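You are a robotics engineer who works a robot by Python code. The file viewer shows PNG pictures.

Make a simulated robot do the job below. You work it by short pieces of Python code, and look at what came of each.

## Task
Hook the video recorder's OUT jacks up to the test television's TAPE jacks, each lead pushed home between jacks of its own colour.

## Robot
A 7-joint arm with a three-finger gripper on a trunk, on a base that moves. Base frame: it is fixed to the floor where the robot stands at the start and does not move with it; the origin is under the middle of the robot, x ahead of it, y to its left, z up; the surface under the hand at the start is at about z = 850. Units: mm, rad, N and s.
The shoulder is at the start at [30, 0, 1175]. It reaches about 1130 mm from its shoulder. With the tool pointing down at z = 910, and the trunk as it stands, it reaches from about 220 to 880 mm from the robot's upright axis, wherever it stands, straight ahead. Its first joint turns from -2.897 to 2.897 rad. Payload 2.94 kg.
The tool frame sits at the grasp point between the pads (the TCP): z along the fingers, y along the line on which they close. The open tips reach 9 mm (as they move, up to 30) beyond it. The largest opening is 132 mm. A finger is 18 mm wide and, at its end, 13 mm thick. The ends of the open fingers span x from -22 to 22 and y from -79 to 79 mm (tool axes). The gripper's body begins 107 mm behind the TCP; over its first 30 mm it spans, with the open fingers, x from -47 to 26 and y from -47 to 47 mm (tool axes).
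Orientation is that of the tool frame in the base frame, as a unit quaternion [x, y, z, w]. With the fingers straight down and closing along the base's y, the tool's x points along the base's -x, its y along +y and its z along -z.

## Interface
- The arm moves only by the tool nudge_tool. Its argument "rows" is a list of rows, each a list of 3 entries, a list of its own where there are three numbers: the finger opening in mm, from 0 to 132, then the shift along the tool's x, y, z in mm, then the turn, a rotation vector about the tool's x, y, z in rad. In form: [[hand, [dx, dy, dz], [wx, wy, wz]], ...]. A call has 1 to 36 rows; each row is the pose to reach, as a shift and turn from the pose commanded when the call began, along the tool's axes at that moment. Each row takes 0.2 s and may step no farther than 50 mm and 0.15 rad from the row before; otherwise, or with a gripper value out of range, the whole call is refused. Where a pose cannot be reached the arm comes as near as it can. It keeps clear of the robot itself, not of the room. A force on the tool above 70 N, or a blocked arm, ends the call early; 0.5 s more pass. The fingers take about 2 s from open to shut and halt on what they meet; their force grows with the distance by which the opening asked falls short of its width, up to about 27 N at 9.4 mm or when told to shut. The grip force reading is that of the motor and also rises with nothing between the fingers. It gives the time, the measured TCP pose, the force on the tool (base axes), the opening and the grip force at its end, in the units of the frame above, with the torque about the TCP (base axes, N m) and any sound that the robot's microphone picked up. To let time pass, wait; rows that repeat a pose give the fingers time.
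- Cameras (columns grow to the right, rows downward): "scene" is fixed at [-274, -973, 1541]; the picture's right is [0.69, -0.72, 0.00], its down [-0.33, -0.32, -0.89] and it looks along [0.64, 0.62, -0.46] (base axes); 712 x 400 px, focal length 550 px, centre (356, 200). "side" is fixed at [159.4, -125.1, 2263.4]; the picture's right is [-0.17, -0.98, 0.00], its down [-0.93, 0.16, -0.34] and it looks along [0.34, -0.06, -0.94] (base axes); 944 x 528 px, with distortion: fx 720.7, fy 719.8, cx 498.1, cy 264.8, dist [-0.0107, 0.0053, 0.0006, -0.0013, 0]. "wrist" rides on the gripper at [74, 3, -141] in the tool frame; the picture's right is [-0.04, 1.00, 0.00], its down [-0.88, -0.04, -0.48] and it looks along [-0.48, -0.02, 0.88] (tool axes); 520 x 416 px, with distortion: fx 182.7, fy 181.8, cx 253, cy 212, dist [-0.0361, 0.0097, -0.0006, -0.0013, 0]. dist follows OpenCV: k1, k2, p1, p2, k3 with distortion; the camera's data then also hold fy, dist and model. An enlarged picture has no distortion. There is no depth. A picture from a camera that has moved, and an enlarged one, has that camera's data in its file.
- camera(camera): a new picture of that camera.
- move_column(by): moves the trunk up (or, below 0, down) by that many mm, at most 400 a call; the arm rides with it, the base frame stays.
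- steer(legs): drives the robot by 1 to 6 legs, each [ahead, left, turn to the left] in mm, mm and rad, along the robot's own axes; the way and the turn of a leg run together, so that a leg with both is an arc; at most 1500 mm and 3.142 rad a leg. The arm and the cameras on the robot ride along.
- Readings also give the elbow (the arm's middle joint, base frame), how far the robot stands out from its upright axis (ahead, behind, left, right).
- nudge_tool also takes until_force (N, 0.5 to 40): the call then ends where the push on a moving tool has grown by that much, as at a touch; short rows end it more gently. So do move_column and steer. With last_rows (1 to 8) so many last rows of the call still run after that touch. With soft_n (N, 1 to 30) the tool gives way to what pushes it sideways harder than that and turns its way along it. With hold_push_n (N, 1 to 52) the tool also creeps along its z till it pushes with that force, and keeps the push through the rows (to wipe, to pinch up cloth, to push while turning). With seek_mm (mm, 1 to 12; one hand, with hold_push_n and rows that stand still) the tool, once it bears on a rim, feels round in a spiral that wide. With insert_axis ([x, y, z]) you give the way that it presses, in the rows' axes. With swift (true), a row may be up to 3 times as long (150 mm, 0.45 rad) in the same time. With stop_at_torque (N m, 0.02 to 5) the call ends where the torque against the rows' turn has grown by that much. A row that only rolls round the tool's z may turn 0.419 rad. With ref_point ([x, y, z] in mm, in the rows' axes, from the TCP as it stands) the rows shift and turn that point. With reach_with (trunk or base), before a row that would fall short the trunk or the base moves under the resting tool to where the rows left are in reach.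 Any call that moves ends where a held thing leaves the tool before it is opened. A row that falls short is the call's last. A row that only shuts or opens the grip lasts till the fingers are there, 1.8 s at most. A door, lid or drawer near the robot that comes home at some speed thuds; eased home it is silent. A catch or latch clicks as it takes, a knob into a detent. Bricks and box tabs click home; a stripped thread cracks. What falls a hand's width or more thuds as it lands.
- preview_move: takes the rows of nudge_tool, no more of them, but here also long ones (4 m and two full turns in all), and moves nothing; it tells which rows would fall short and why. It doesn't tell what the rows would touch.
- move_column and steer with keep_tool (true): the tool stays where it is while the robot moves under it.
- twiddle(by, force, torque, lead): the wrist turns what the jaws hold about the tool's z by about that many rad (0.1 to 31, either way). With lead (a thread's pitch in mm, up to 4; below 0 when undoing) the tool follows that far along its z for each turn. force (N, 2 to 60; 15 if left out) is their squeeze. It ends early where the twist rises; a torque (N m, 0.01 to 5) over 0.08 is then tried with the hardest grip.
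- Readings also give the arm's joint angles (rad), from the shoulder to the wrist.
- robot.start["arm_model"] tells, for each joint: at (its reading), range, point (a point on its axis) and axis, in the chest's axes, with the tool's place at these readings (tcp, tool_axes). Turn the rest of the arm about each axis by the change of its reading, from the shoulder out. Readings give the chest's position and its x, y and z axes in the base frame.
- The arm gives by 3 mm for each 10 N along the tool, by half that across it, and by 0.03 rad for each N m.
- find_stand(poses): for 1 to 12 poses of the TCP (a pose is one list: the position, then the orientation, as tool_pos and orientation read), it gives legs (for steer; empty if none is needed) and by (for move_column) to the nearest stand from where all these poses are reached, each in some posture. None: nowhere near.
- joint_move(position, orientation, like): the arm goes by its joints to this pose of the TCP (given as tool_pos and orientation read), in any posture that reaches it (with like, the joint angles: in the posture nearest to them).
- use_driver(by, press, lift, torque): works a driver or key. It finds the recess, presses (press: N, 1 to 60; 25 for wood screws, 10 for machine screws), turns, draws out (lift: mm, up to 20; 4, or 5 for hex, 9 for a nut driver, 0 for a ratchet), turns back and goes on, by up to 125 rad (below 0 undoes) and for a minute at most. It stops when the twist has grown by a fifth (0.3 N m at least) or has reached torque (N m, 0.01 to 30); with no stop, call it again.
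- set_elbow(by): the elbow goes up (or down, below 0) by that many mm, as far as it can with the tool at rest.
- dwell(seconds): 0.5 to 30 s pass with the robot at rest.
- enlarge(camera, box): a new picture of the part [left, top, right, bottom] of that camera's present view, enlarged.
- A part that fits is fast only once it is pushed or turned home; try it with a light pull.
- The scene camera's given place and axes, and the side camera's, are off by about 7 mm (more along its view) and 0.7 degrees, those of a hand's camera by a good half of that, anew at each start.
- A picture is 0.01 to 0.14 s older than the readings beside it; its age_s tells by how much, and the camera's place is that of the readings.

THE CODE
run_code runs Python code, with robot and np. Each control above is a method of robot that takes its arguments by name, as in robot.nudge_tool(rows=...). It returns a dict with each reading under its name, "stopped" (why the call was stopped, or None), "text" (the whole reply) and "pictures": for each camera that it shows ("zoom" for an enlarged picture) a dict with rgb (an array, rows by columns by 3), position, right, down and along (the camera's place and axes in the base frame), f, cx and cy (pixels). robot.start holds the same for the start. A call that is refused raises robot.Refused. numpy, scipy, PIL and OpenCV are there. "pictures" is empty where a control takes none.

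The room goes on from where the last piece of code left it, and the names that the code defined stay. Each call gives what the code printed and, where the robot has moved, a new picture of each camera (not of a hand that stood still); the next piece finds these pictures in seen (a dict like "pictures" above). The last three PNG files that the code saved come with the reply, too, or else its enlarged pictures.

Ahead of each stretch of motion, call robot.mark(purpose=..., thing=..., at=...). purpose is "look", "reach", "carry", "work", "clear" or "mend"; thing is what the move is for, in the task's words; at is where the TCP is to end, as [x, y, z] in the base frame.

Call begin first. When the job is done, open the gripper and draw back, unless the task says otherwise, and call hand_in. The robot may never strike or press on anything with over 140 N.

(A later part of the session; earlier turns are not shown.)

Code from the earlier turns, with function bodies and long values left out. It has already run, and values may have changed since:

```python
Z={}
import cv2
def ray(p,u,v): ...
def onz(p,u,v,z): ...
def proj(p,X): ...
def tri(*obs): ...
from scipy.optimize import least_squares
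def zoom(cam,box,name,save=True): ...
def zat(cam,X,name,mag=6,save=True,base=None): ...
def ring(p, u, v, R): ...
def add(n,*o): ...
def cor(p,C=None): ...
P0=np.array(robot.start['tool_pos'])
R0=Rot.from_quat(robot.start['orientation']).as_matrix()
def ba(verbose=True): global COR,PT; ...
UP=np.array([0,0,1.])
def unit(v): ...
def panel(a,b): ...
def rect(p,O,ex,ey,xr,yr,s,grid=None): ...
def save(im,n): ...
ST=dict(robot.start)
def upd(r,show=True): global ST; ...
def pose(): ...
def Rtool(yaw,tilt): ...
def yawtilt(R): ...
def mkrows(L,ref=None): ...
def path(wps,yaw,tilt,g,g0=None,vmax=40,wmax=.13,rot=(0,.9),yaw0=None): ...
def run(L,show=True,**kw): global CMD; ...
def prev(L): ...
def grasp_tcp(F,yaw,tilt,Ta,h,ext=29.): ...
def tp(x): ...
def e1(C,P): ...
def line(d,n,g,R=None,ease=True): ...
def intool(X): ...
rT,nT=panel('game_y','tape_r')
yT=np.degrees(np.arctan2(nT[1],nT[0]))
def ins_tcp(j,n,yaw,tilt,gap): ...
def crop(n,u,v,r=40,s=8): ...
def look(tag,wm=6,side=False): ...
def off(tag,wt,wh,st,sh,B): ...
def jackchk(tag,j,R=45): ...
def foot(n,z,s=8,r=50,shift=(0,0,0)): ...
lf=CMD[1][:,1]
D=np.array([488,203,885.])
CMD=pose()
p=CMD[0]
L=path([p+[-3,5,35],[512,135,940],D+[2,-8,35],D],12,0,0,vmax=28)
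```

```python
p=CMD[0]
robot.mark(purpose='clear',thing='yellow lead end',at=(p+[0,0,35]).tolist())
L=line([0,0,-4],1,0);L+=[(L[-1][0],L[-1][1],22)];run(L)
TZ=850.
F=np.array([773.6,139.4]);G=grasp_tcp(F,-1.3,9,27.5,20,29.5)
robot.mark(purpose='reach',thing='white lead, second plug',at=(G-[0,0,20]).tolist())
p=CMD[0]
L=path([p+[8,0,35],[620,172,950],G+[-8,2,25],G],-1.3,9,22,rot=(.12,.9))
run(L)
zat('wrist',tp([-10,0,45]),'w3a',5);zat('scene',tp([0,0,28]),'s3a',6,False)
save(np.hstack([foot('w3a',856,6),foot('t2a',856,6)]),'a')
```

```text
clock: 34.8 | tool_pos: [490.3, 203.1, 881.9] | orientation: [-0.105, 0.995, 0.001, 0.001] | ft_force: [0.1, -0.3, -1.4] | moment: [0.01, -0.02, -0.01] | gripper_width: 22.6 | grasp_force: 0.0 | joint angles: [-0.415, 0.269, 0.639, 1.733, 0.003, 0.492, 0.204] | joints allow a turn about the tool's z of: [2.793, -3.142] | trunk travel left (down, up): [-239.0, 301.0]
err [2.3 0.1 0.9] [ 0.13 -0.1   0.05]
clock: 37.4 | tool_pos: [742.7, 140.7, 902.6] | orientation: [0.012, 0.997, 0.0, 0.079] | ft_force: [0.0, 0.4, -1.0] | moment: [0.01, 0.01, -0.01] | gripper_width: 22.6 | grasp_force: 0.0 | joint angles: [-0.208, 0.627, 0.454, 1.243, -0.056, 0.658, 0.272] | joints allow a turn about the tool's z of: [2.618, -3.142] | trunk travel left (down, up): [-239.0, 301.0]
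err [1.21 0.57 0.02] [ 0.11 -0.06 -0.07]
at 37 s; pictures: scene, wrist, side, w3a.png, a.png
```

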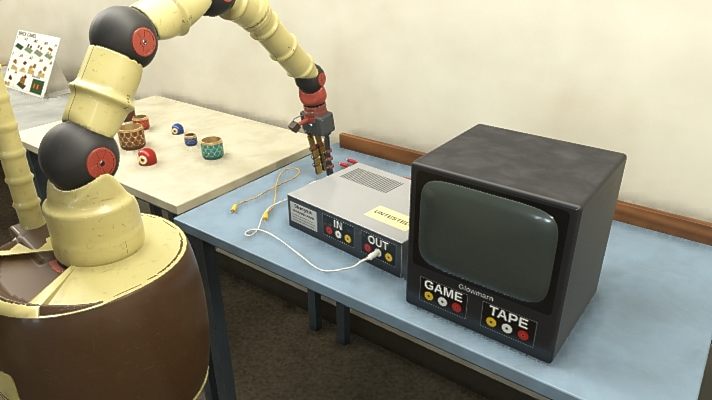

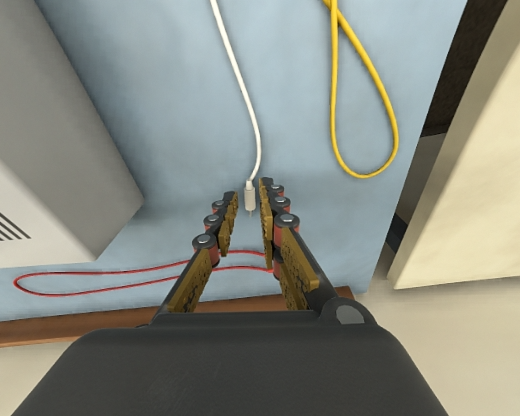

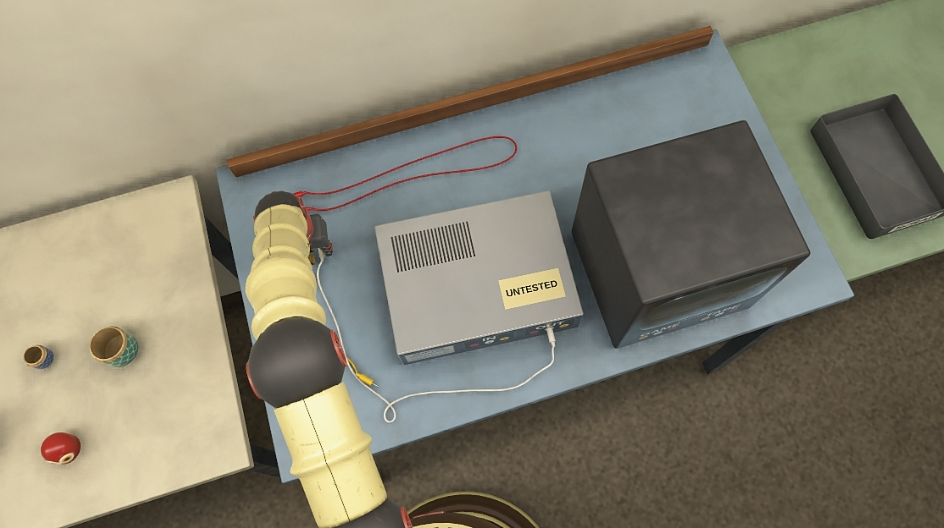

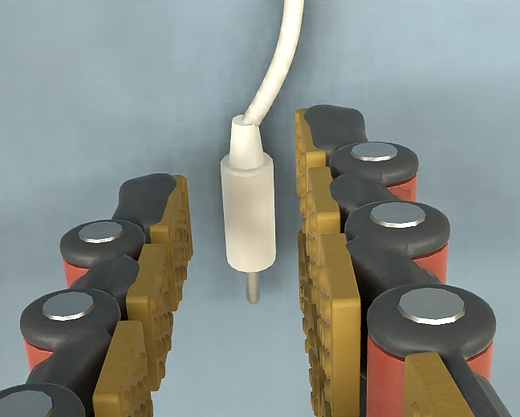

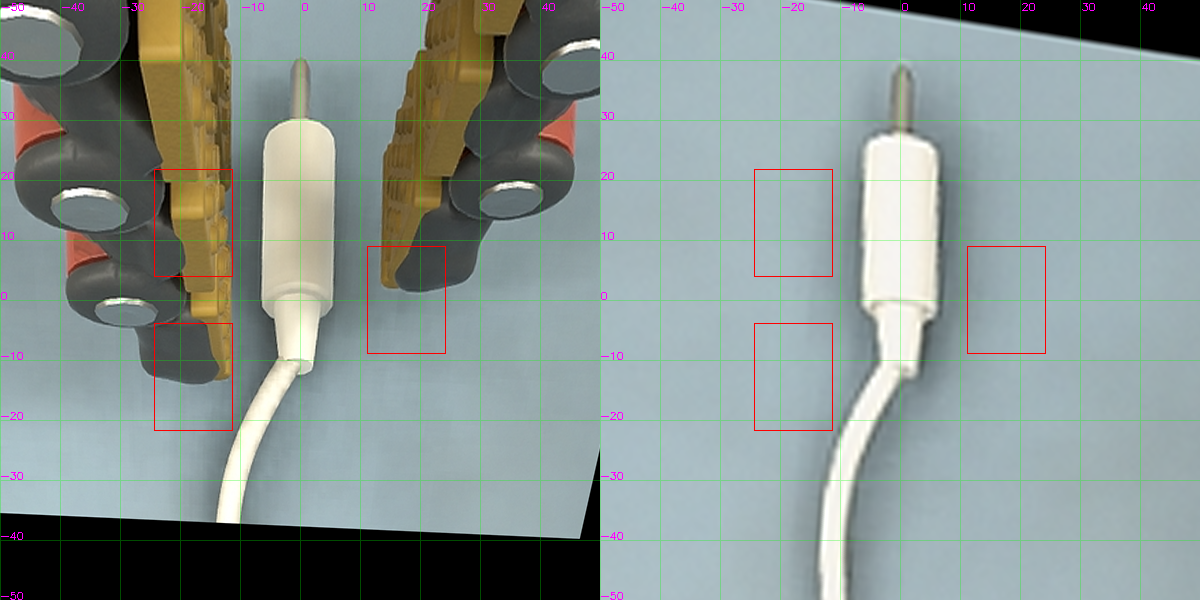

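```python
def axes():
    R=pose()[1];a=unit([-R[0,0],-R[1,0],0]);return a,np.cross(UP,a)
CMD=pose();a,lf=axes()
run(line(lf*1.5-a*1.2+[0,0,-20.6],6,22),until_force=2.5)
run(line([0,0,0],1,0))
zat('wrist',tp([-10,0,28]),'w3b',6);zat('scene',tp([0,0,28]),'s3b',8)
```

```text
clock: 39.0 | tool_pos: [741.5, 144.0, 882.9] | orientation: [0.012, 0.997, 0.0, 0.079] | ft_force: [0.2, -0.1, -0.3] | moment: [0.02, 0.0, -0.01] | gripper_width: 22.6 | grasp_force: 0.0 | joint angles: [-0.209, 0.651, 0.466, 1.236, -0.059, 0.63, 0.278] | joints allow a turn about the tool's z of: [2.618, -3.142] | trunk travel left (down, up): [-239.0, 301.0]
err [-0.04  1.77  0.9 ] [0. 0. 0.]
clock: 41.0 | tool_pos: [742.5, 143.1, 886.6] | orientation: [0.012, 0.997, -0.001, 0.078] | ft_force: [-1.0, 1.1, 0.3] | mean force: [-0.41, -0.07, 2.82] | moment: [-0.03, 0.01, -0.01] | gripper_width: 0.0 | grasp_force: 20.5 | joint angles: [-0.211, 0.649, 0.463, 1.234, -0.059, 0.639, 0.278] | joints allow a turn about the tool's z of: [2.618, -3.142] | trunk travel left (down, up): [-239.0, 301.0] | stopped in row 1: the held thing left the tool; the commanded pose is now the measured one
STOPPED stopped in row 1: the held thing left the tool; the commanded pose is now the measured one
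at 41 s; pictures: scene, wrist, side, w3b.png, s3b.png
```

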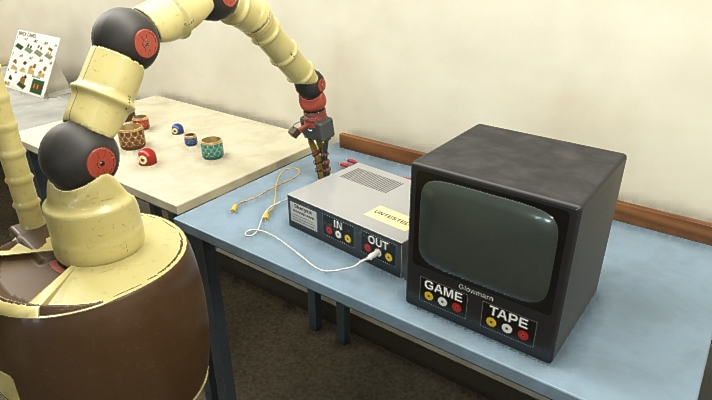

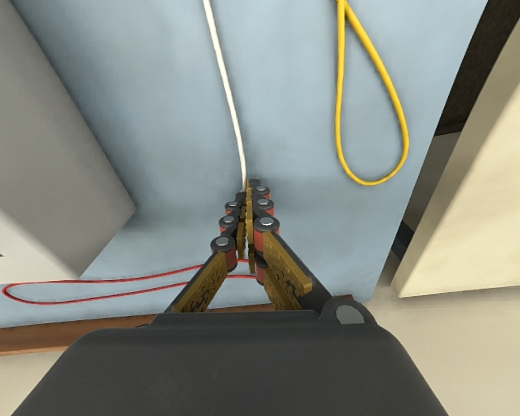

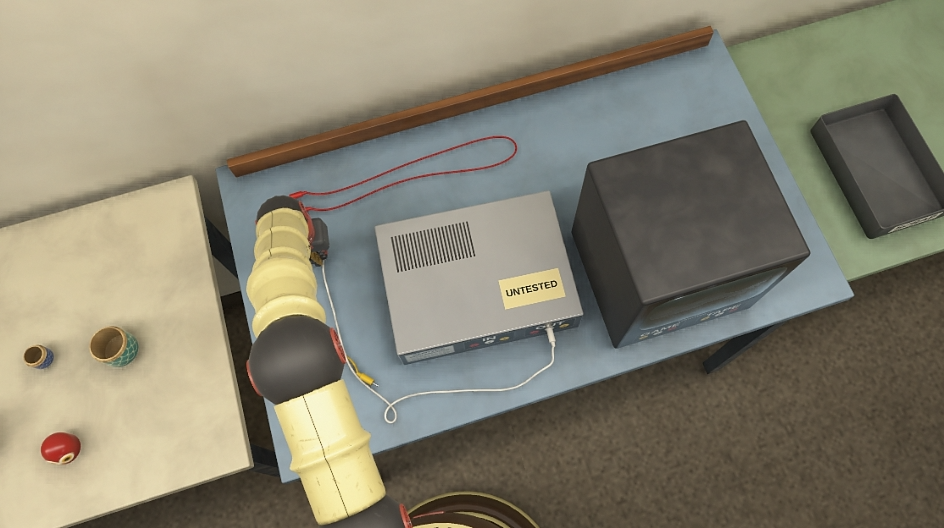

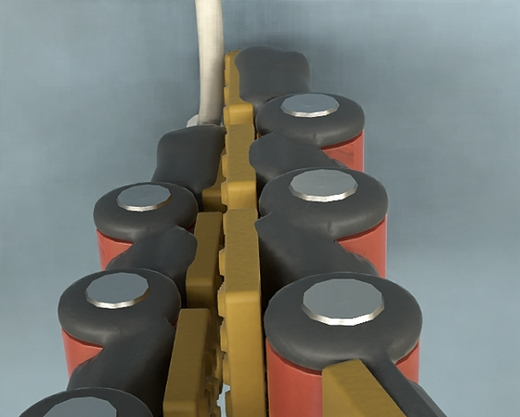

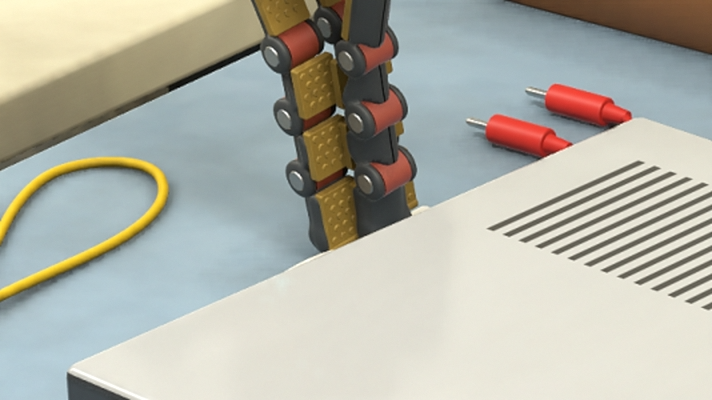

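```python
CMD=pose()
robot.mark(purpose='mend',thing='white lead, second plug, which slipped from the shallow grip',at=[747,137,880])
L=line([4,-4,14],4,0,Rtool(-1.3,3.5));L=[(p,R,0 if i<1 else 24) for i,(p,R,g) in enumerate(L)]
run(L)
zat('wrist',tp([-10,0,45]),'w3c',5)
save(foot('w3c',856,7),'a')
```

```text
clock: 42.5 | tool_pos: [745.6, 138.6, 900.3] | orientation: [0.012, 0.999, -0.001, 0.033] | ft_force: [0.2, -0.9, -0.5] | moment: [0.0, 0.01, -0.01] | gripper_width: 24.0 | grasp_force: 0.0 | joint angles: [-0.195, 0.702, 0.407, 1.166, -0.019, 0.799, 0.232] | joints allow a turn about the tool's z of: [2.618, -3.142] | trunk travel left (down, up): [-239.0, 301.0]
err [-0.9 -0.5 -0.3] [-0.08 -0.28 -0.08]
at 43 s; pictures: scene, wrist, side, w3c.png, a.png
```

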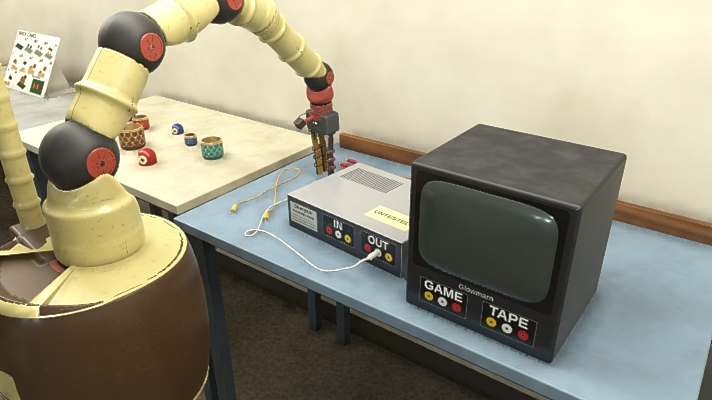

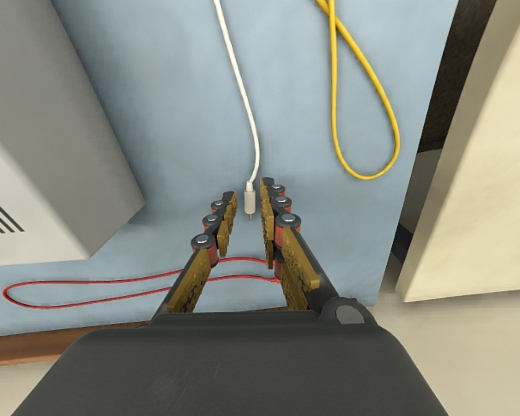

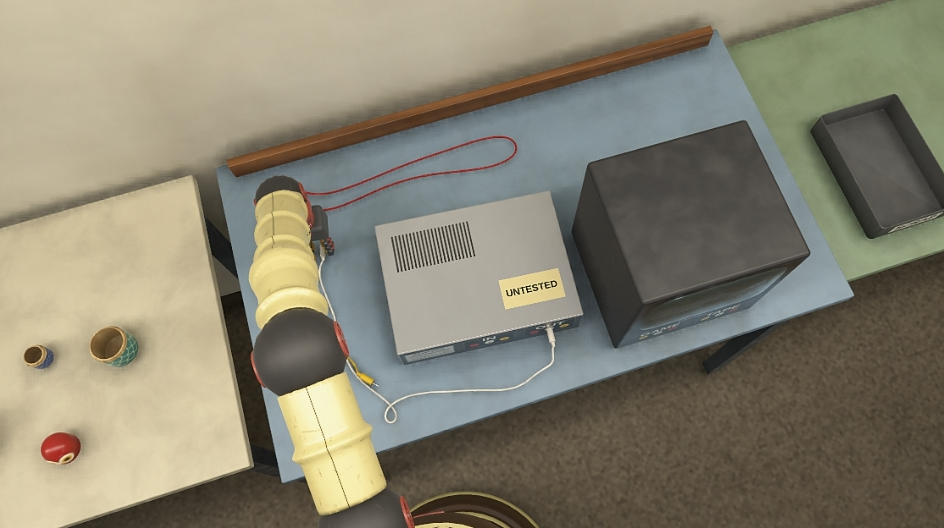

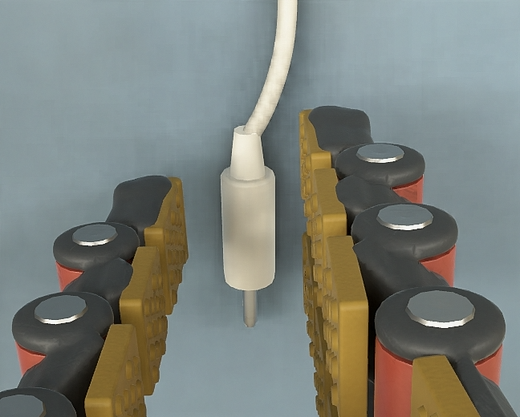

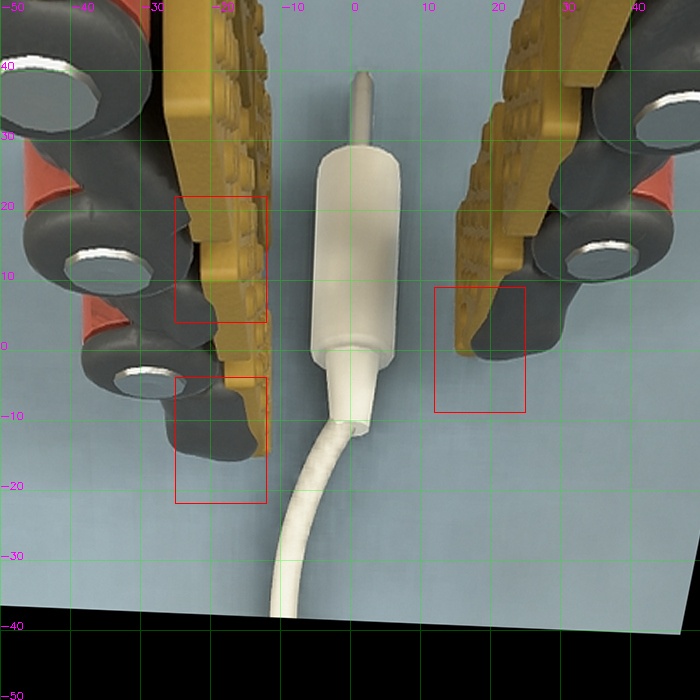

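```python
p,R=pose()
zat('scene',tp([0,0,-110]),'s3d',3,False)
save(np.hstack([rect(Z['s_grip'],P0+R0@[0,-47,0],-R0[:,0],-R0[:,2],(-70,70),(60,240),4,10),rect(Z['s3d'],p+R@[0,-47,0],-R[:,0],-R[:,2],(-70,70),(60,240),4,10)]),'a')
save(np.hstack([rect(Z['s_f1'],P0+R0@[0,66,0],-R0[:,0],-R0[:,2],(-40,30),(-20,50),10,5)]),'b')
```

```text
at 43 s; pictures: a.png, b.png
```

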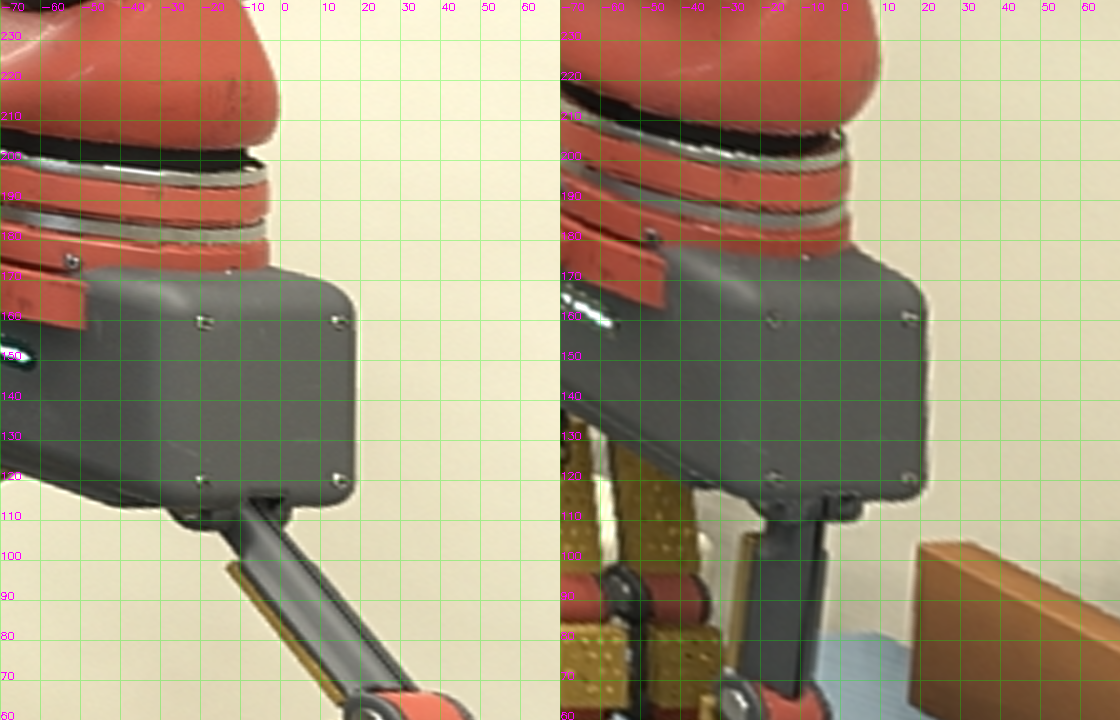

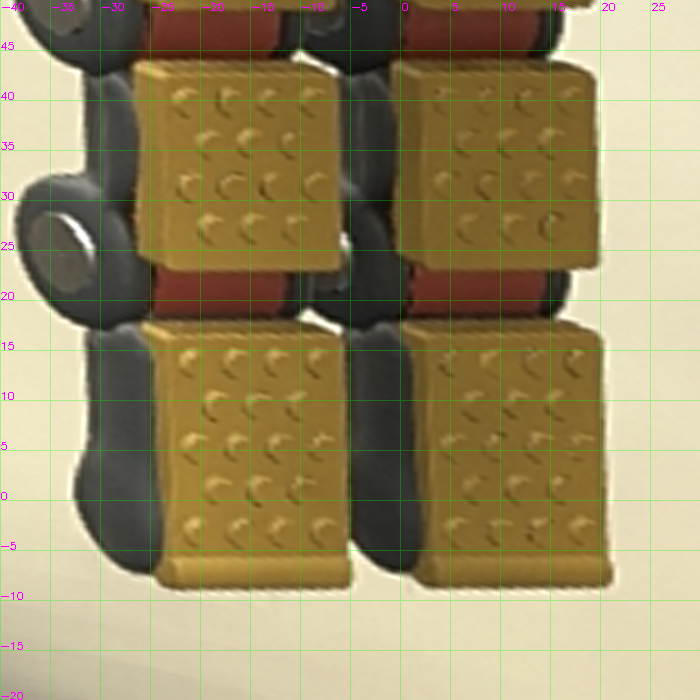

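```python
CMD=pose();a,lf=axes()
L=line(-lf*0.8-a*0.6+[0,0,-19.2],5,24,Rtool(-2.2,4))
L+=[(L[-1][0]-[0,0,k],L[-1][1],24) for k in (.5,1,1.5)]
run(L,until_force=2.5)
run(line([0,0,0],1,7))
zat('wrist',tp([-10,0,28]),'w3e',6);zat('scene',tp([0,0,28]),'s3e',8)
```

```text
clock: 44.3 | tool_pos: [744.1, 137.9, 880.3] | orientation: [0.016, 0.999, 0.002, 0.034] | ft_force: [-1.0, 1.1, 0.8] | moment: [0.06, 0.05, 0.0] | gripper_width: 24.0 | grasp_force: 0.0 | joint angles: [-0.192, 0.721, 0.421, 1.162, -0.012, 0.763, 0.234] | joints allow a turn about the tool's z of: [2.618, -3.142] | trunk travel left (down, up): [-239.0, 301.0]
err [-0.88  0.09  0.7 ] [0.3  0.1  0.38]
clock: 45.5 | tool_pos: [744.3, 136.8, 879.0] | orientation: [0.016, 0.999, 0.002, 0.033] | ft_force: [-0.4, -0.8, 0.3] | mean force: [0.06, 0.54, 1.21] | moment: [0.0, 0.02, 0.01] | gripper_width: 11.8 | grasp_force: 12.7 | joint angles: [-0.192, 0.721, 0.421, 1.164, -0.014, 0.764, 0.234] | joints allow a turn about the tool's z of: [2.618, -3.142] | trunk travel left (down, up): [-239.0, 301.0]
err [-0.68 -1.01 -0.6 ] [0.3  0.21 0.37]
at 45 s; pictures: scene, wrist, side, w3e.png, s3e.png
```

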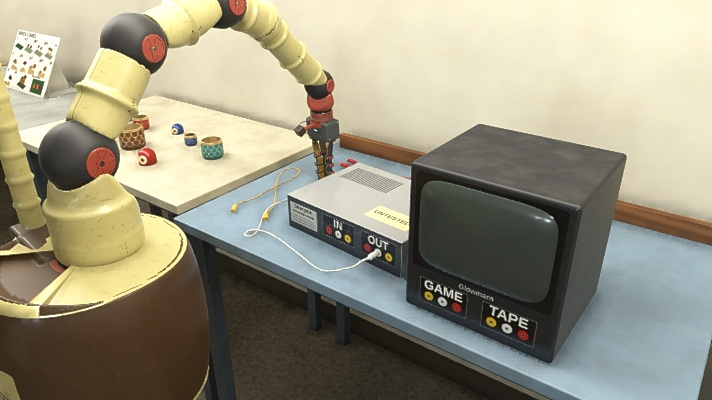

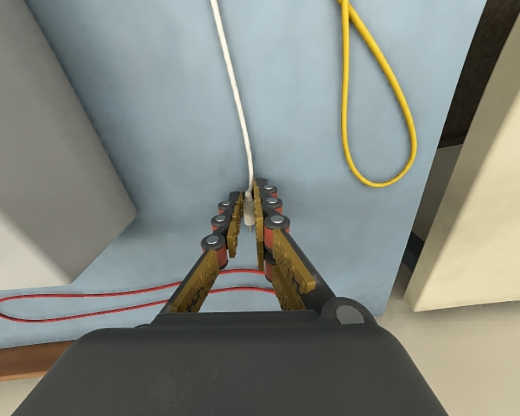

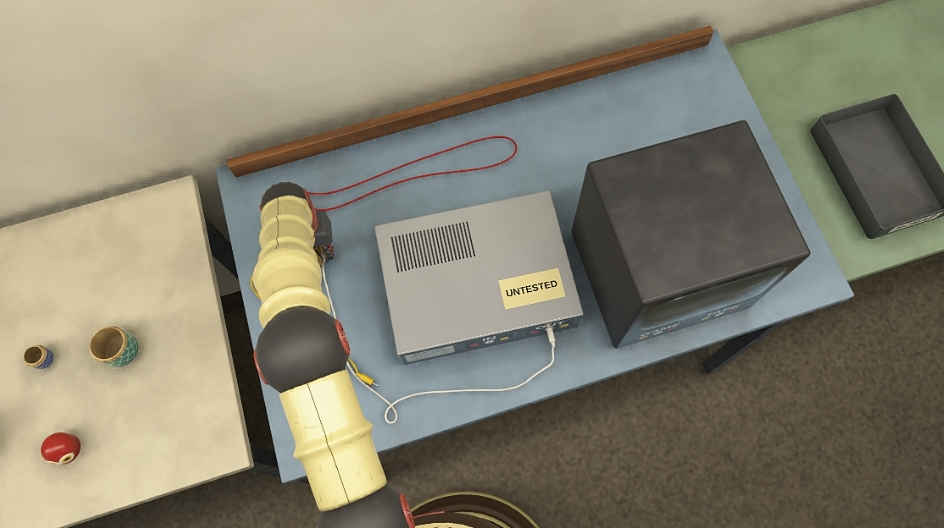

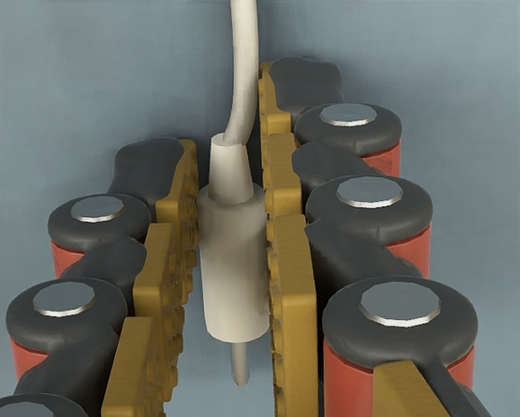

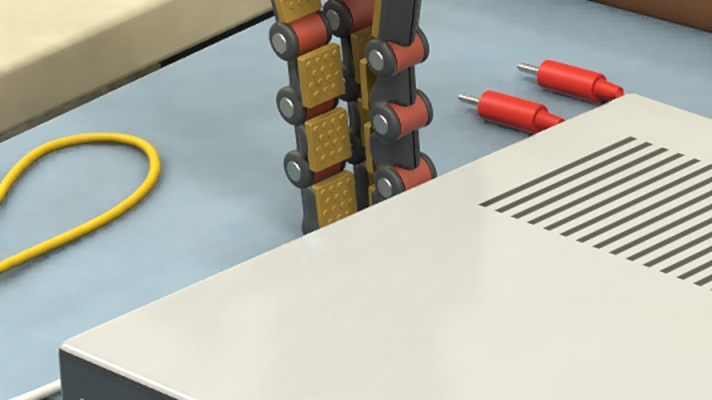

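```python
print(intool(onz(cor(Z['w3e']),241,385,856)))
TIP=np.array([-39.5,-.5,26])
G=ins_tcp('tape_w',nT,yT,9,18)
robot.mark(purpose='carry',thing='white lead, second plug, to the television white TAPE jack',at=ins_tcp('tape_w',nT,yT,9,0).tolist())
CMD=pose();p=CMD[0]
L=path([p+[-10,1,45],[660,150,1005],[510,145,1065],[400,50,1085],[380,-130,1075]],yT,7,7,vmax=40)
prev(L);run(L)
zat('wrist',tp([-10,0,28]),'w3f',6);zat('scene',tp([-10,0,28]),'s3f',8)
```

```text
[-43.12  -2.79  25.88]
20 every row is in reach
clock: 49.8 | tool_pos: [378.7, -127.6, 1076.1] | orientation: [-0.057, 0.996, 0.003, 0.062] | ft_force: [-0.6, -0.6, -0.4] | moment: [0.01, -0.02, -0.03] | gripper_width: 11.8 | grasp_force: 13.0 | joint angles: [0.394, -0.339, 0.536, 2.131, 0.094, 0.702, -0.578] | joints allow a turn about the tool's z of: [3.491, -2.443] | trunk travel left (down, up): [-239.0, 301.0]
err [-1.3  2.4  1.1] [-0.05 -0.13 -0.13]
at 50 s; pictures: scene, wrist, side, w3f.png, s3f.png
```

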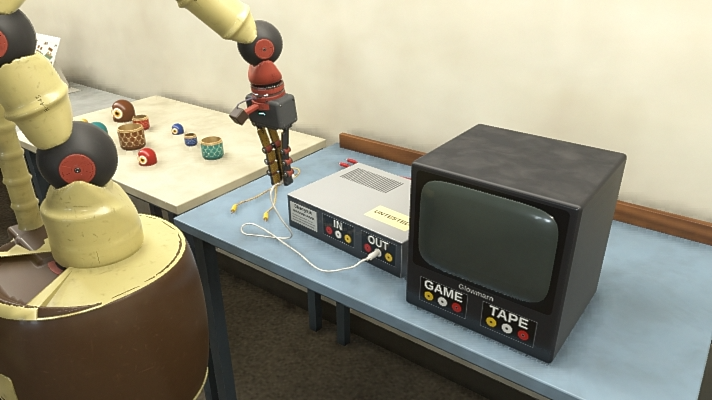

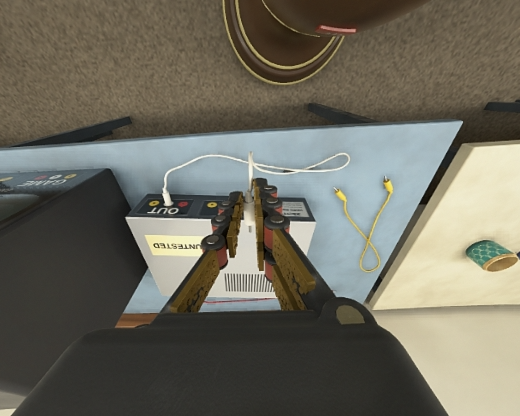

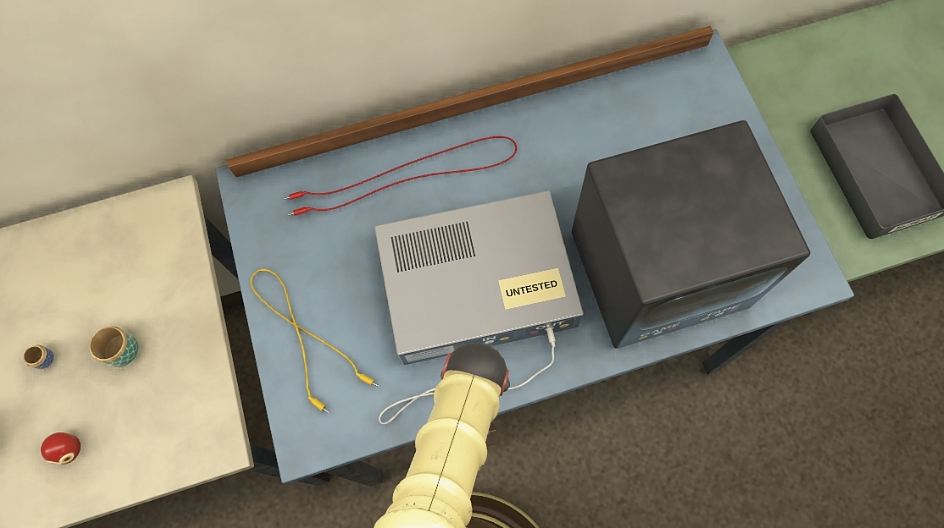

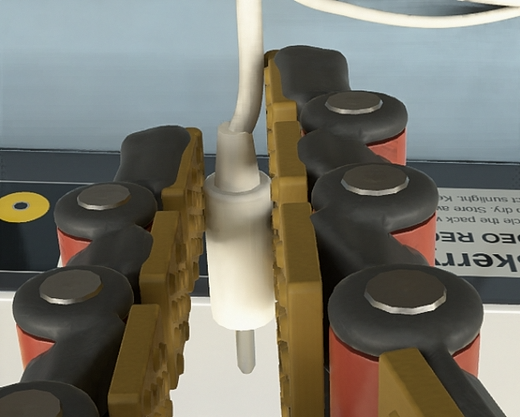

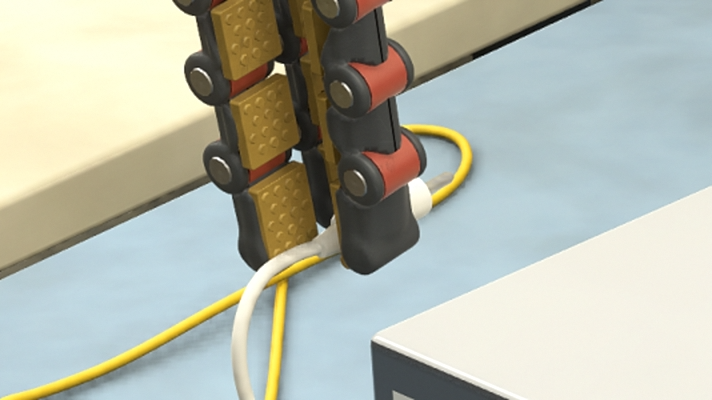

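```python
W,S=cor(Z['w3f']),cor(Z['s3f'])
t1,e=tri((W,247,372),(S,452,176));t2,e2=tri((W,234,127),(S,316,249));c1,e3=tri((W,103,197),(S,355,184))
print(intool(t1),e,intool(t2),e2,'cap',intool(c1),e3)
TIP=np.array([-43,-2.5,26])
G=ins_tcp('tape_w',nT,yT,9,18);print(G)
L=path([[372,-400,1020],[385,-570,945],G],yT,9,7,vmax=38)
prev(L);run(L)
look('3g');zat('side',tp([-30,0,-110]),'t3g',5)
```

```text
[-40.68  -1.26  27.07] [0.62 0.62] [10.55 -0.6  23.76] [0.67 0.67] cap [ 10.04 -19.11  -0.65] [0.58 0.58]
[ 405.05 -628.78  909.2 ]
18 every row is in reach
clock: 54.6 | tool_pos: [402.6, -626.0, 910.2] | orientation: [-0.055, 0.995, 0.003, 0.079] | ft_force: [-0.8, 0.0, 0.4] | moment: [-0.02, -0.01, -0.01] | gripper_width: 11.8 | grasp_force: 12.8 | joint angles: [1.089, 0.674, 0.447, 1.134, 0.199, 0.827, -1.328] | joints allow a turn about the tool's z of: [4.189, -1.571] | trunk travel left (down, up): [-239.0, 301.0]
err [-2.45  2.78  1.  ] [-0.15 -0.09 -0.36]
at 56 s; pictures: scene, wrist, side, w3g.png, s3g.png, t3g.png
```

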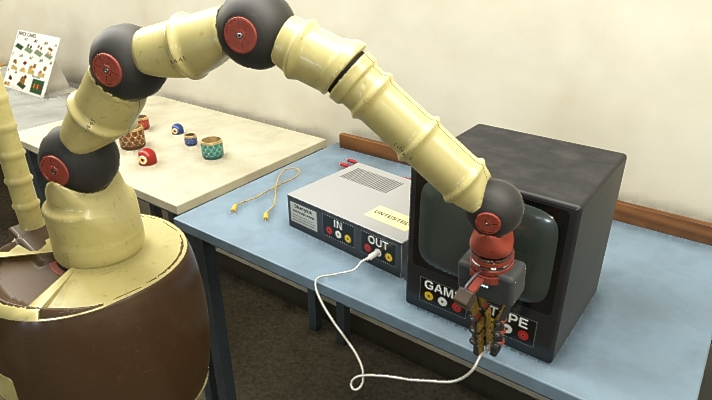

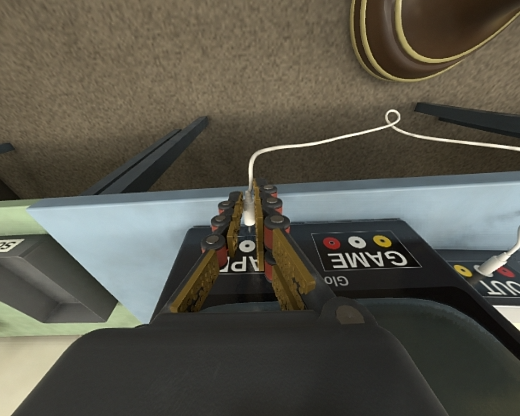

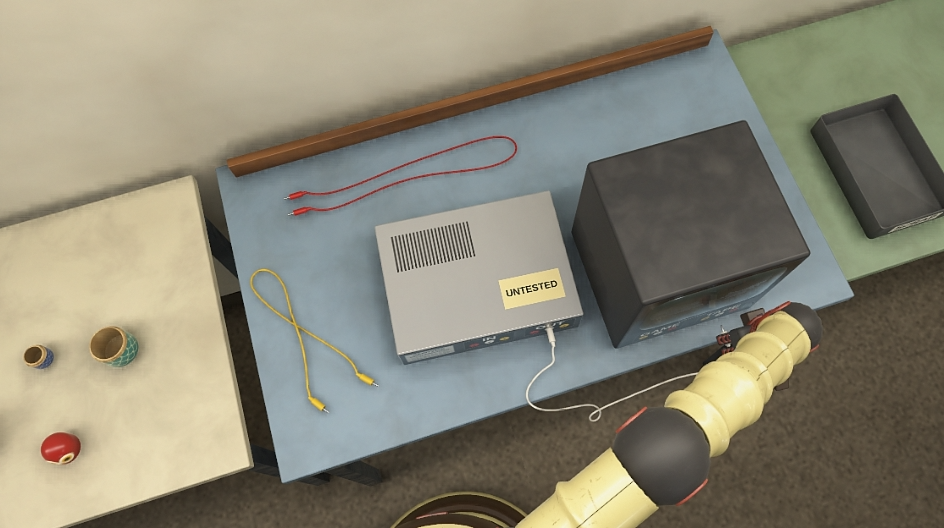

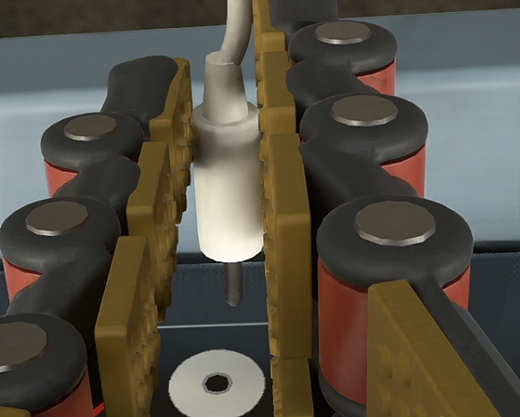

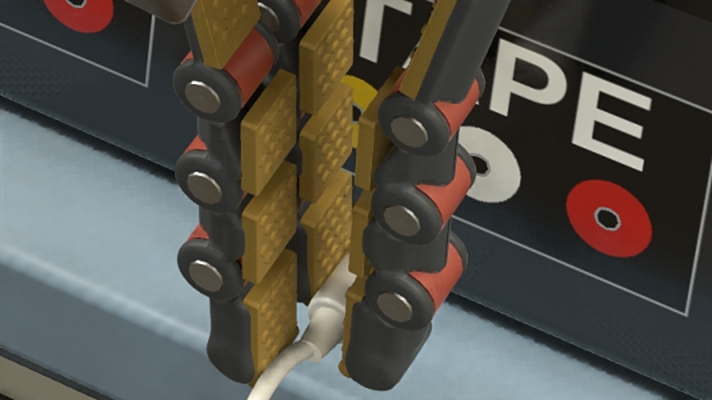

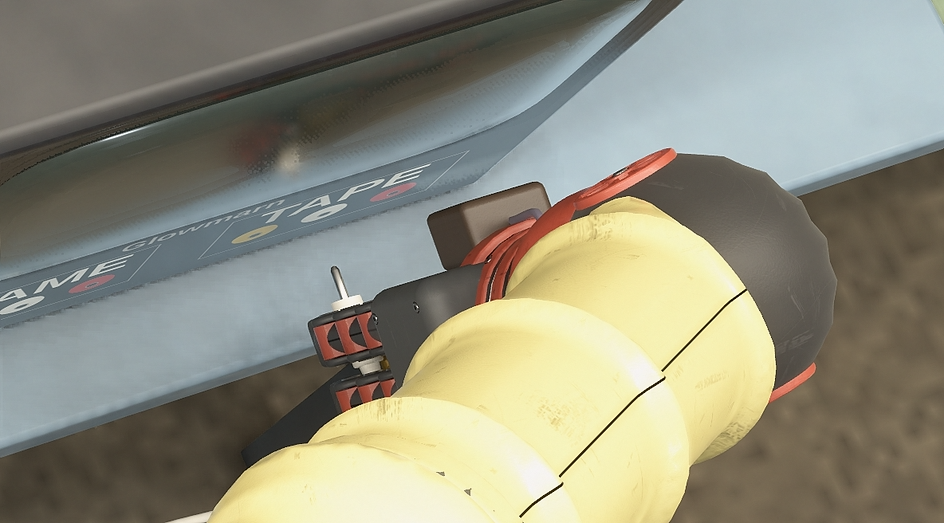

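```python
T=cor(Z['t3g'])
def f(x):
    X,Zt,Zb,h=x
    return np.r_[proj(T,tp([X,h,Zb]))-[427,217],proj(T,tp([X,h,Zt]))-[460,205],proj(T,tp([X,-h,Zt]))-[545,181]]
s=least_squares(f,[-47,-160,-130,15]);print(s.x,s.fun)
BT=np.array([nT,-rT,UP])
zat('side',tp([-45,0,25]),'t3h',10,False)
save(np.hstack([crop('w3g',225,340,70,4),cv2.resize(Z['t3h']['rgb'],(1011,560))[:,:1011]]),'c');save(Z['t3h']['rgb'],'d')
```

```text
[ -47.14 -150.96 -119.61   15.98] [ 0.02  0.07  0.18  0.62 -0.21 -0.69]
at 57 s; pictures: c.png, d.png
```

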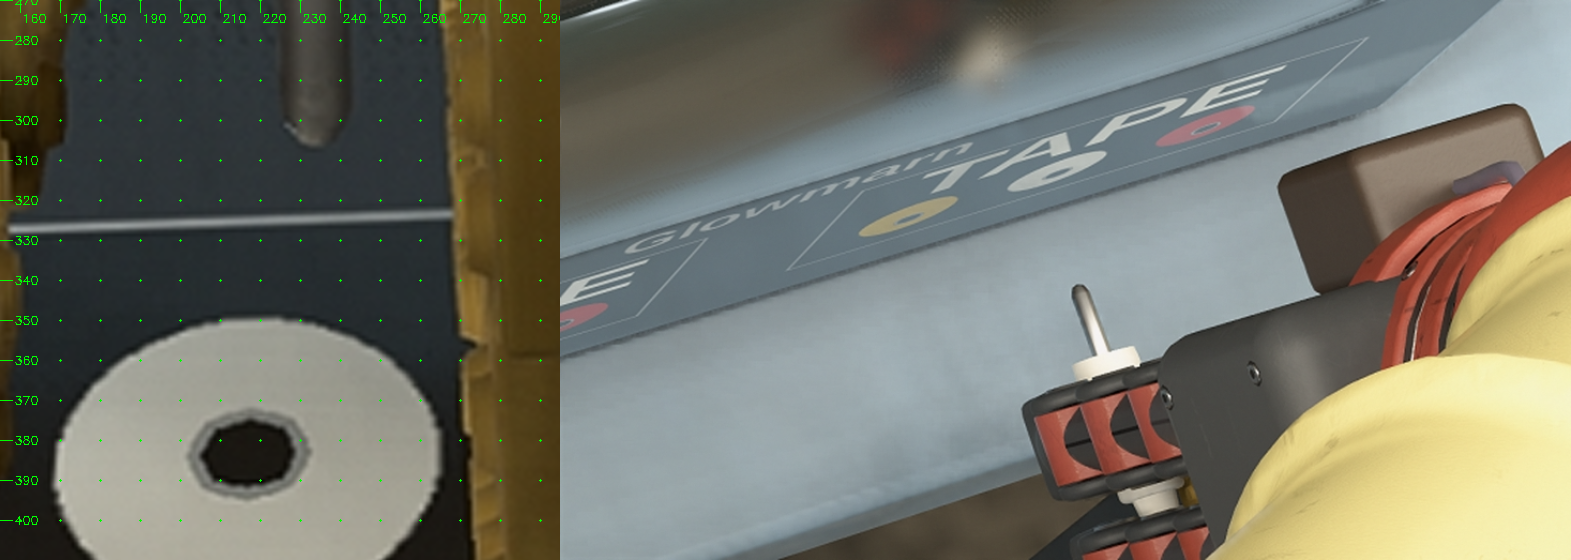

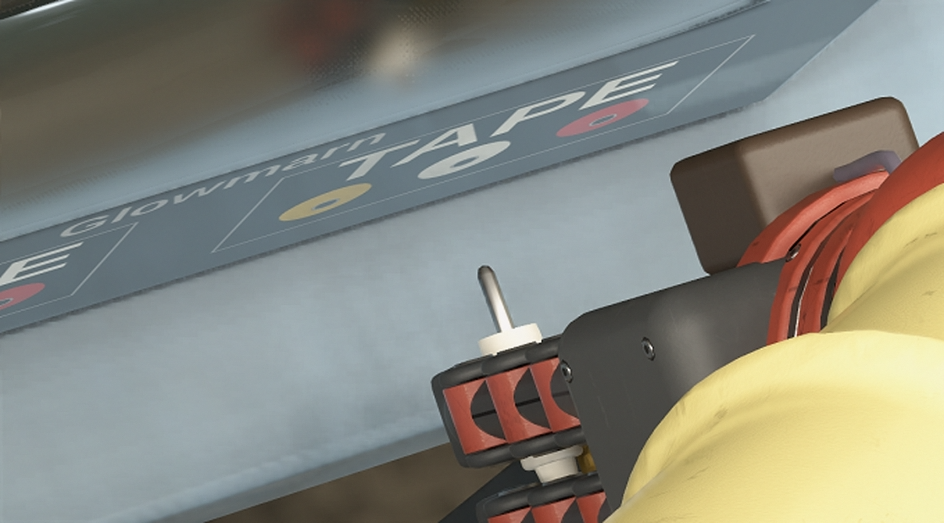

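```python
def off2(wn,tn,wt,wh,st,sh,B):
    W,S=cor(Z[wn]),cor(Z[tn])
    tip,e=tri((W,*wt),(S,*st));hole,e2=tri((W,*wh),(S,*sh));d=B@(hole-tip)
    print('res',e,e2,'tip in tool',intool(tip),'hole',hole,'d',d);return d
d=off2('w3g','t3h',(234.5,304),(217,383.3),(485,266),(464,163),BT)
hole,e=tri((cor(Z['w3g']),217,383.3),(cor(Z['s3g']),478,165));print(hole,e,BT@(hole-tp([-40.7,-1.3,27.1])))
hole,e=tri((cor(Z['w3g']),217,383.3),(cor(Z['s3g']),478,165),(cor(Z['t3h']),464,163));print(hole,e)
c,e=tri((cor(Z['w3g']),89,127),(cor(Z['s3g']),394,305));print(intool(c),e)
c,e=tri((cor(Z['w3g']),222,57),(cor(Z['s3g']),309,352));print(intool(c),e)
```

```text
res [1.23 1.23] [1.55 1.55] tip in tool [-42.02  -2.22  28.28] hole [ 469.76 -625.22  889.57] d [20.85 -4.47  0.67]
[ 463.15 -626.63  896.01] [0.51 0.51] [15.61 -6.02  6.15]
[ 468.98 -624.63  890.6 ] [2.01 0.85 1.22]
[ 11.8  -19.58  -5.48] [0.89 0.89]
[11.36 -1.58 20.35] [1.16 1.16]
at 57 s; pictures: none, as the robot has not moved
```

```python
CMD=pose()
run(line(BT.T@[17,-4.7,.9],5,7))
def look2(tag,scene=True,side=True):
    zat('wrist',tp([-38,0,27]),'w'+tag,12)
    if scene: zat('scene',tp([-30,0,25]),'s'+tag,10)
    if side: zat('side',tp([-42,0,25]),'t'+tag,16)
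look2('3i')
```

```text
clock: 58.6 | tool_pos: [420.3, -628.6, 911.4] | orientation: [-0.055, 0.995, 0.003, 0.078] | ft_force: [0.4, -0.1, 0.7] | moment: [-0.01, 0.01, -0.02] | gripper_width: 11.8 | grasp_force: 12.6 | joint angles: [1.068, 0.703, 0.429, 1.101, 0.194, 0.845, -1.302] | joints allow a turn about the tool's z of: [4.189, -1.571] | trunk travel left (down, up): [-239.0, 301.0]
err [0.27 0.09 0.3 ] [-0.01  0.11  0.  ]
at 59 s; pictures: scene, wrist, side, w3i.png, s3i.png, t3i.png
```

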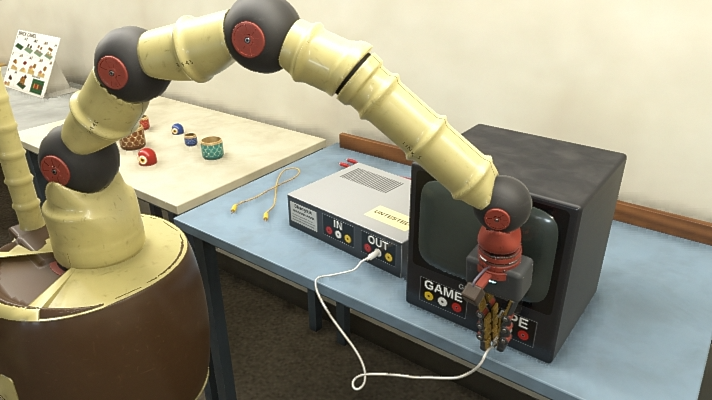

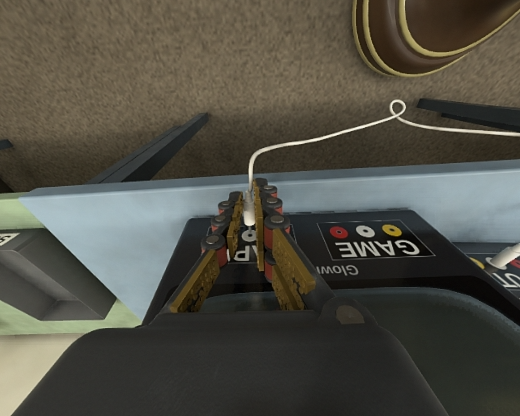

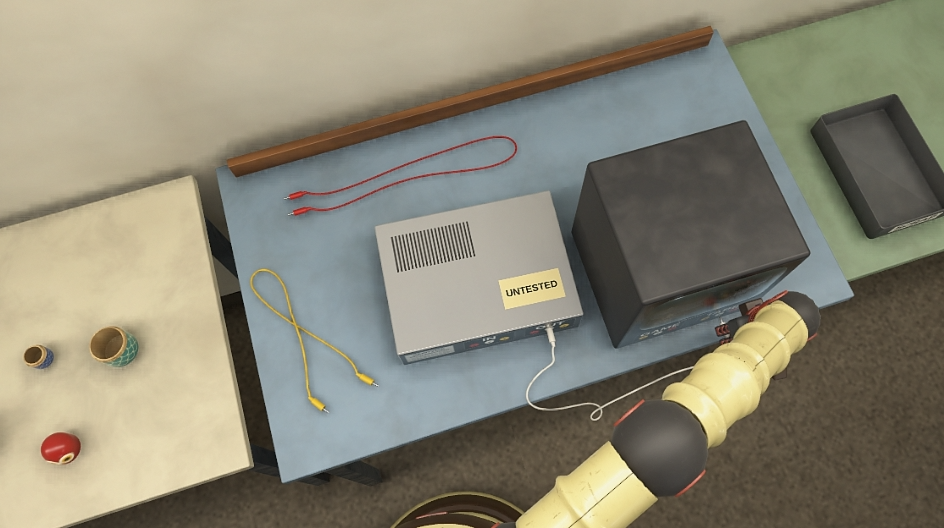

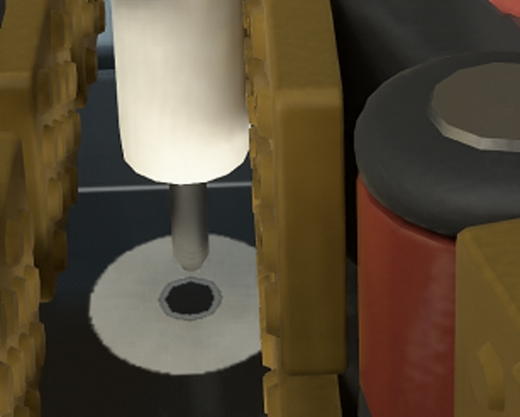

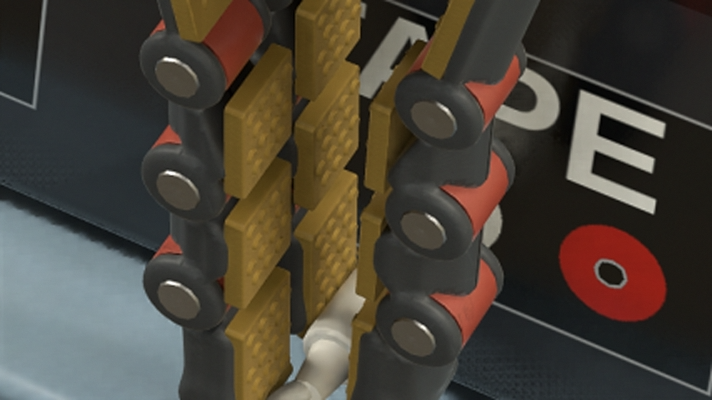

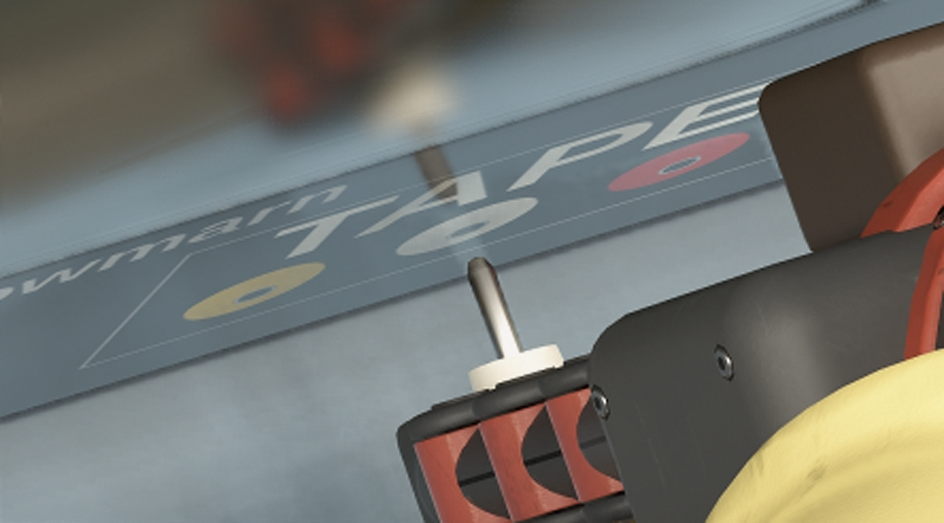

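```python
d=off2('w3i','t3i',(191,267),(190,298.5),(477,258),(468,229),BT)
assert abs(d[1])<.9 and abs(d[2])<1.3
robot.mark(purpose='work',thing='white plug into the television white TAPE jack',at=(pose()[0]+nT*(d[0]+14)+[0,0,3]).tolist())
CMD=pose();p0=CMD[0].copy()
L=[(p0+BT.T@[d[0]+x,d[1],d[2]+u],CMD[1],7) for x,u in [(-1.5,0),(0,0),(1.5,0),(3,0.3),(5,1),(7,2),(8.5,3),(9.5,3.5)]]
r=run(L,until_force=9);print(BT@(pose()[0]-p0))
look2('3j')
```

```text
res [2.06 2.06] [2.06 2.06] tip in tool [-42.16  -2.63  29.44] hole [ 470.47 -626.05  889.18] d [ 3.91 -0.32  0.29]
clock: 60.7 | tool_pos: [431.8, -626.9, 915.0] | orientation: [-0.053, 0.996, 0.003, 0.075] | ft_force: [-5.3, -0.8, -1.9] | moment: [0.0, 0.23, -0.02] | gripper_width: 11.8 | grasp_force: 12.5 | joint angles: [1.051, 0.716, 0.419, 1.086, 0.183, 0.859, -1.274] | joints allow a turn about the tool's z of: [4.189, -1.745] | trunk travel left (down, up): [-239.0, 301.0]
err [-1.86  0.46 -0.19] [-0.    0.35 -0.23]
[11.62  0.35  3.6 ]
at 61 s; pictures: scene, wrist, side, w3j.png, s3j.png, t3j.png
```

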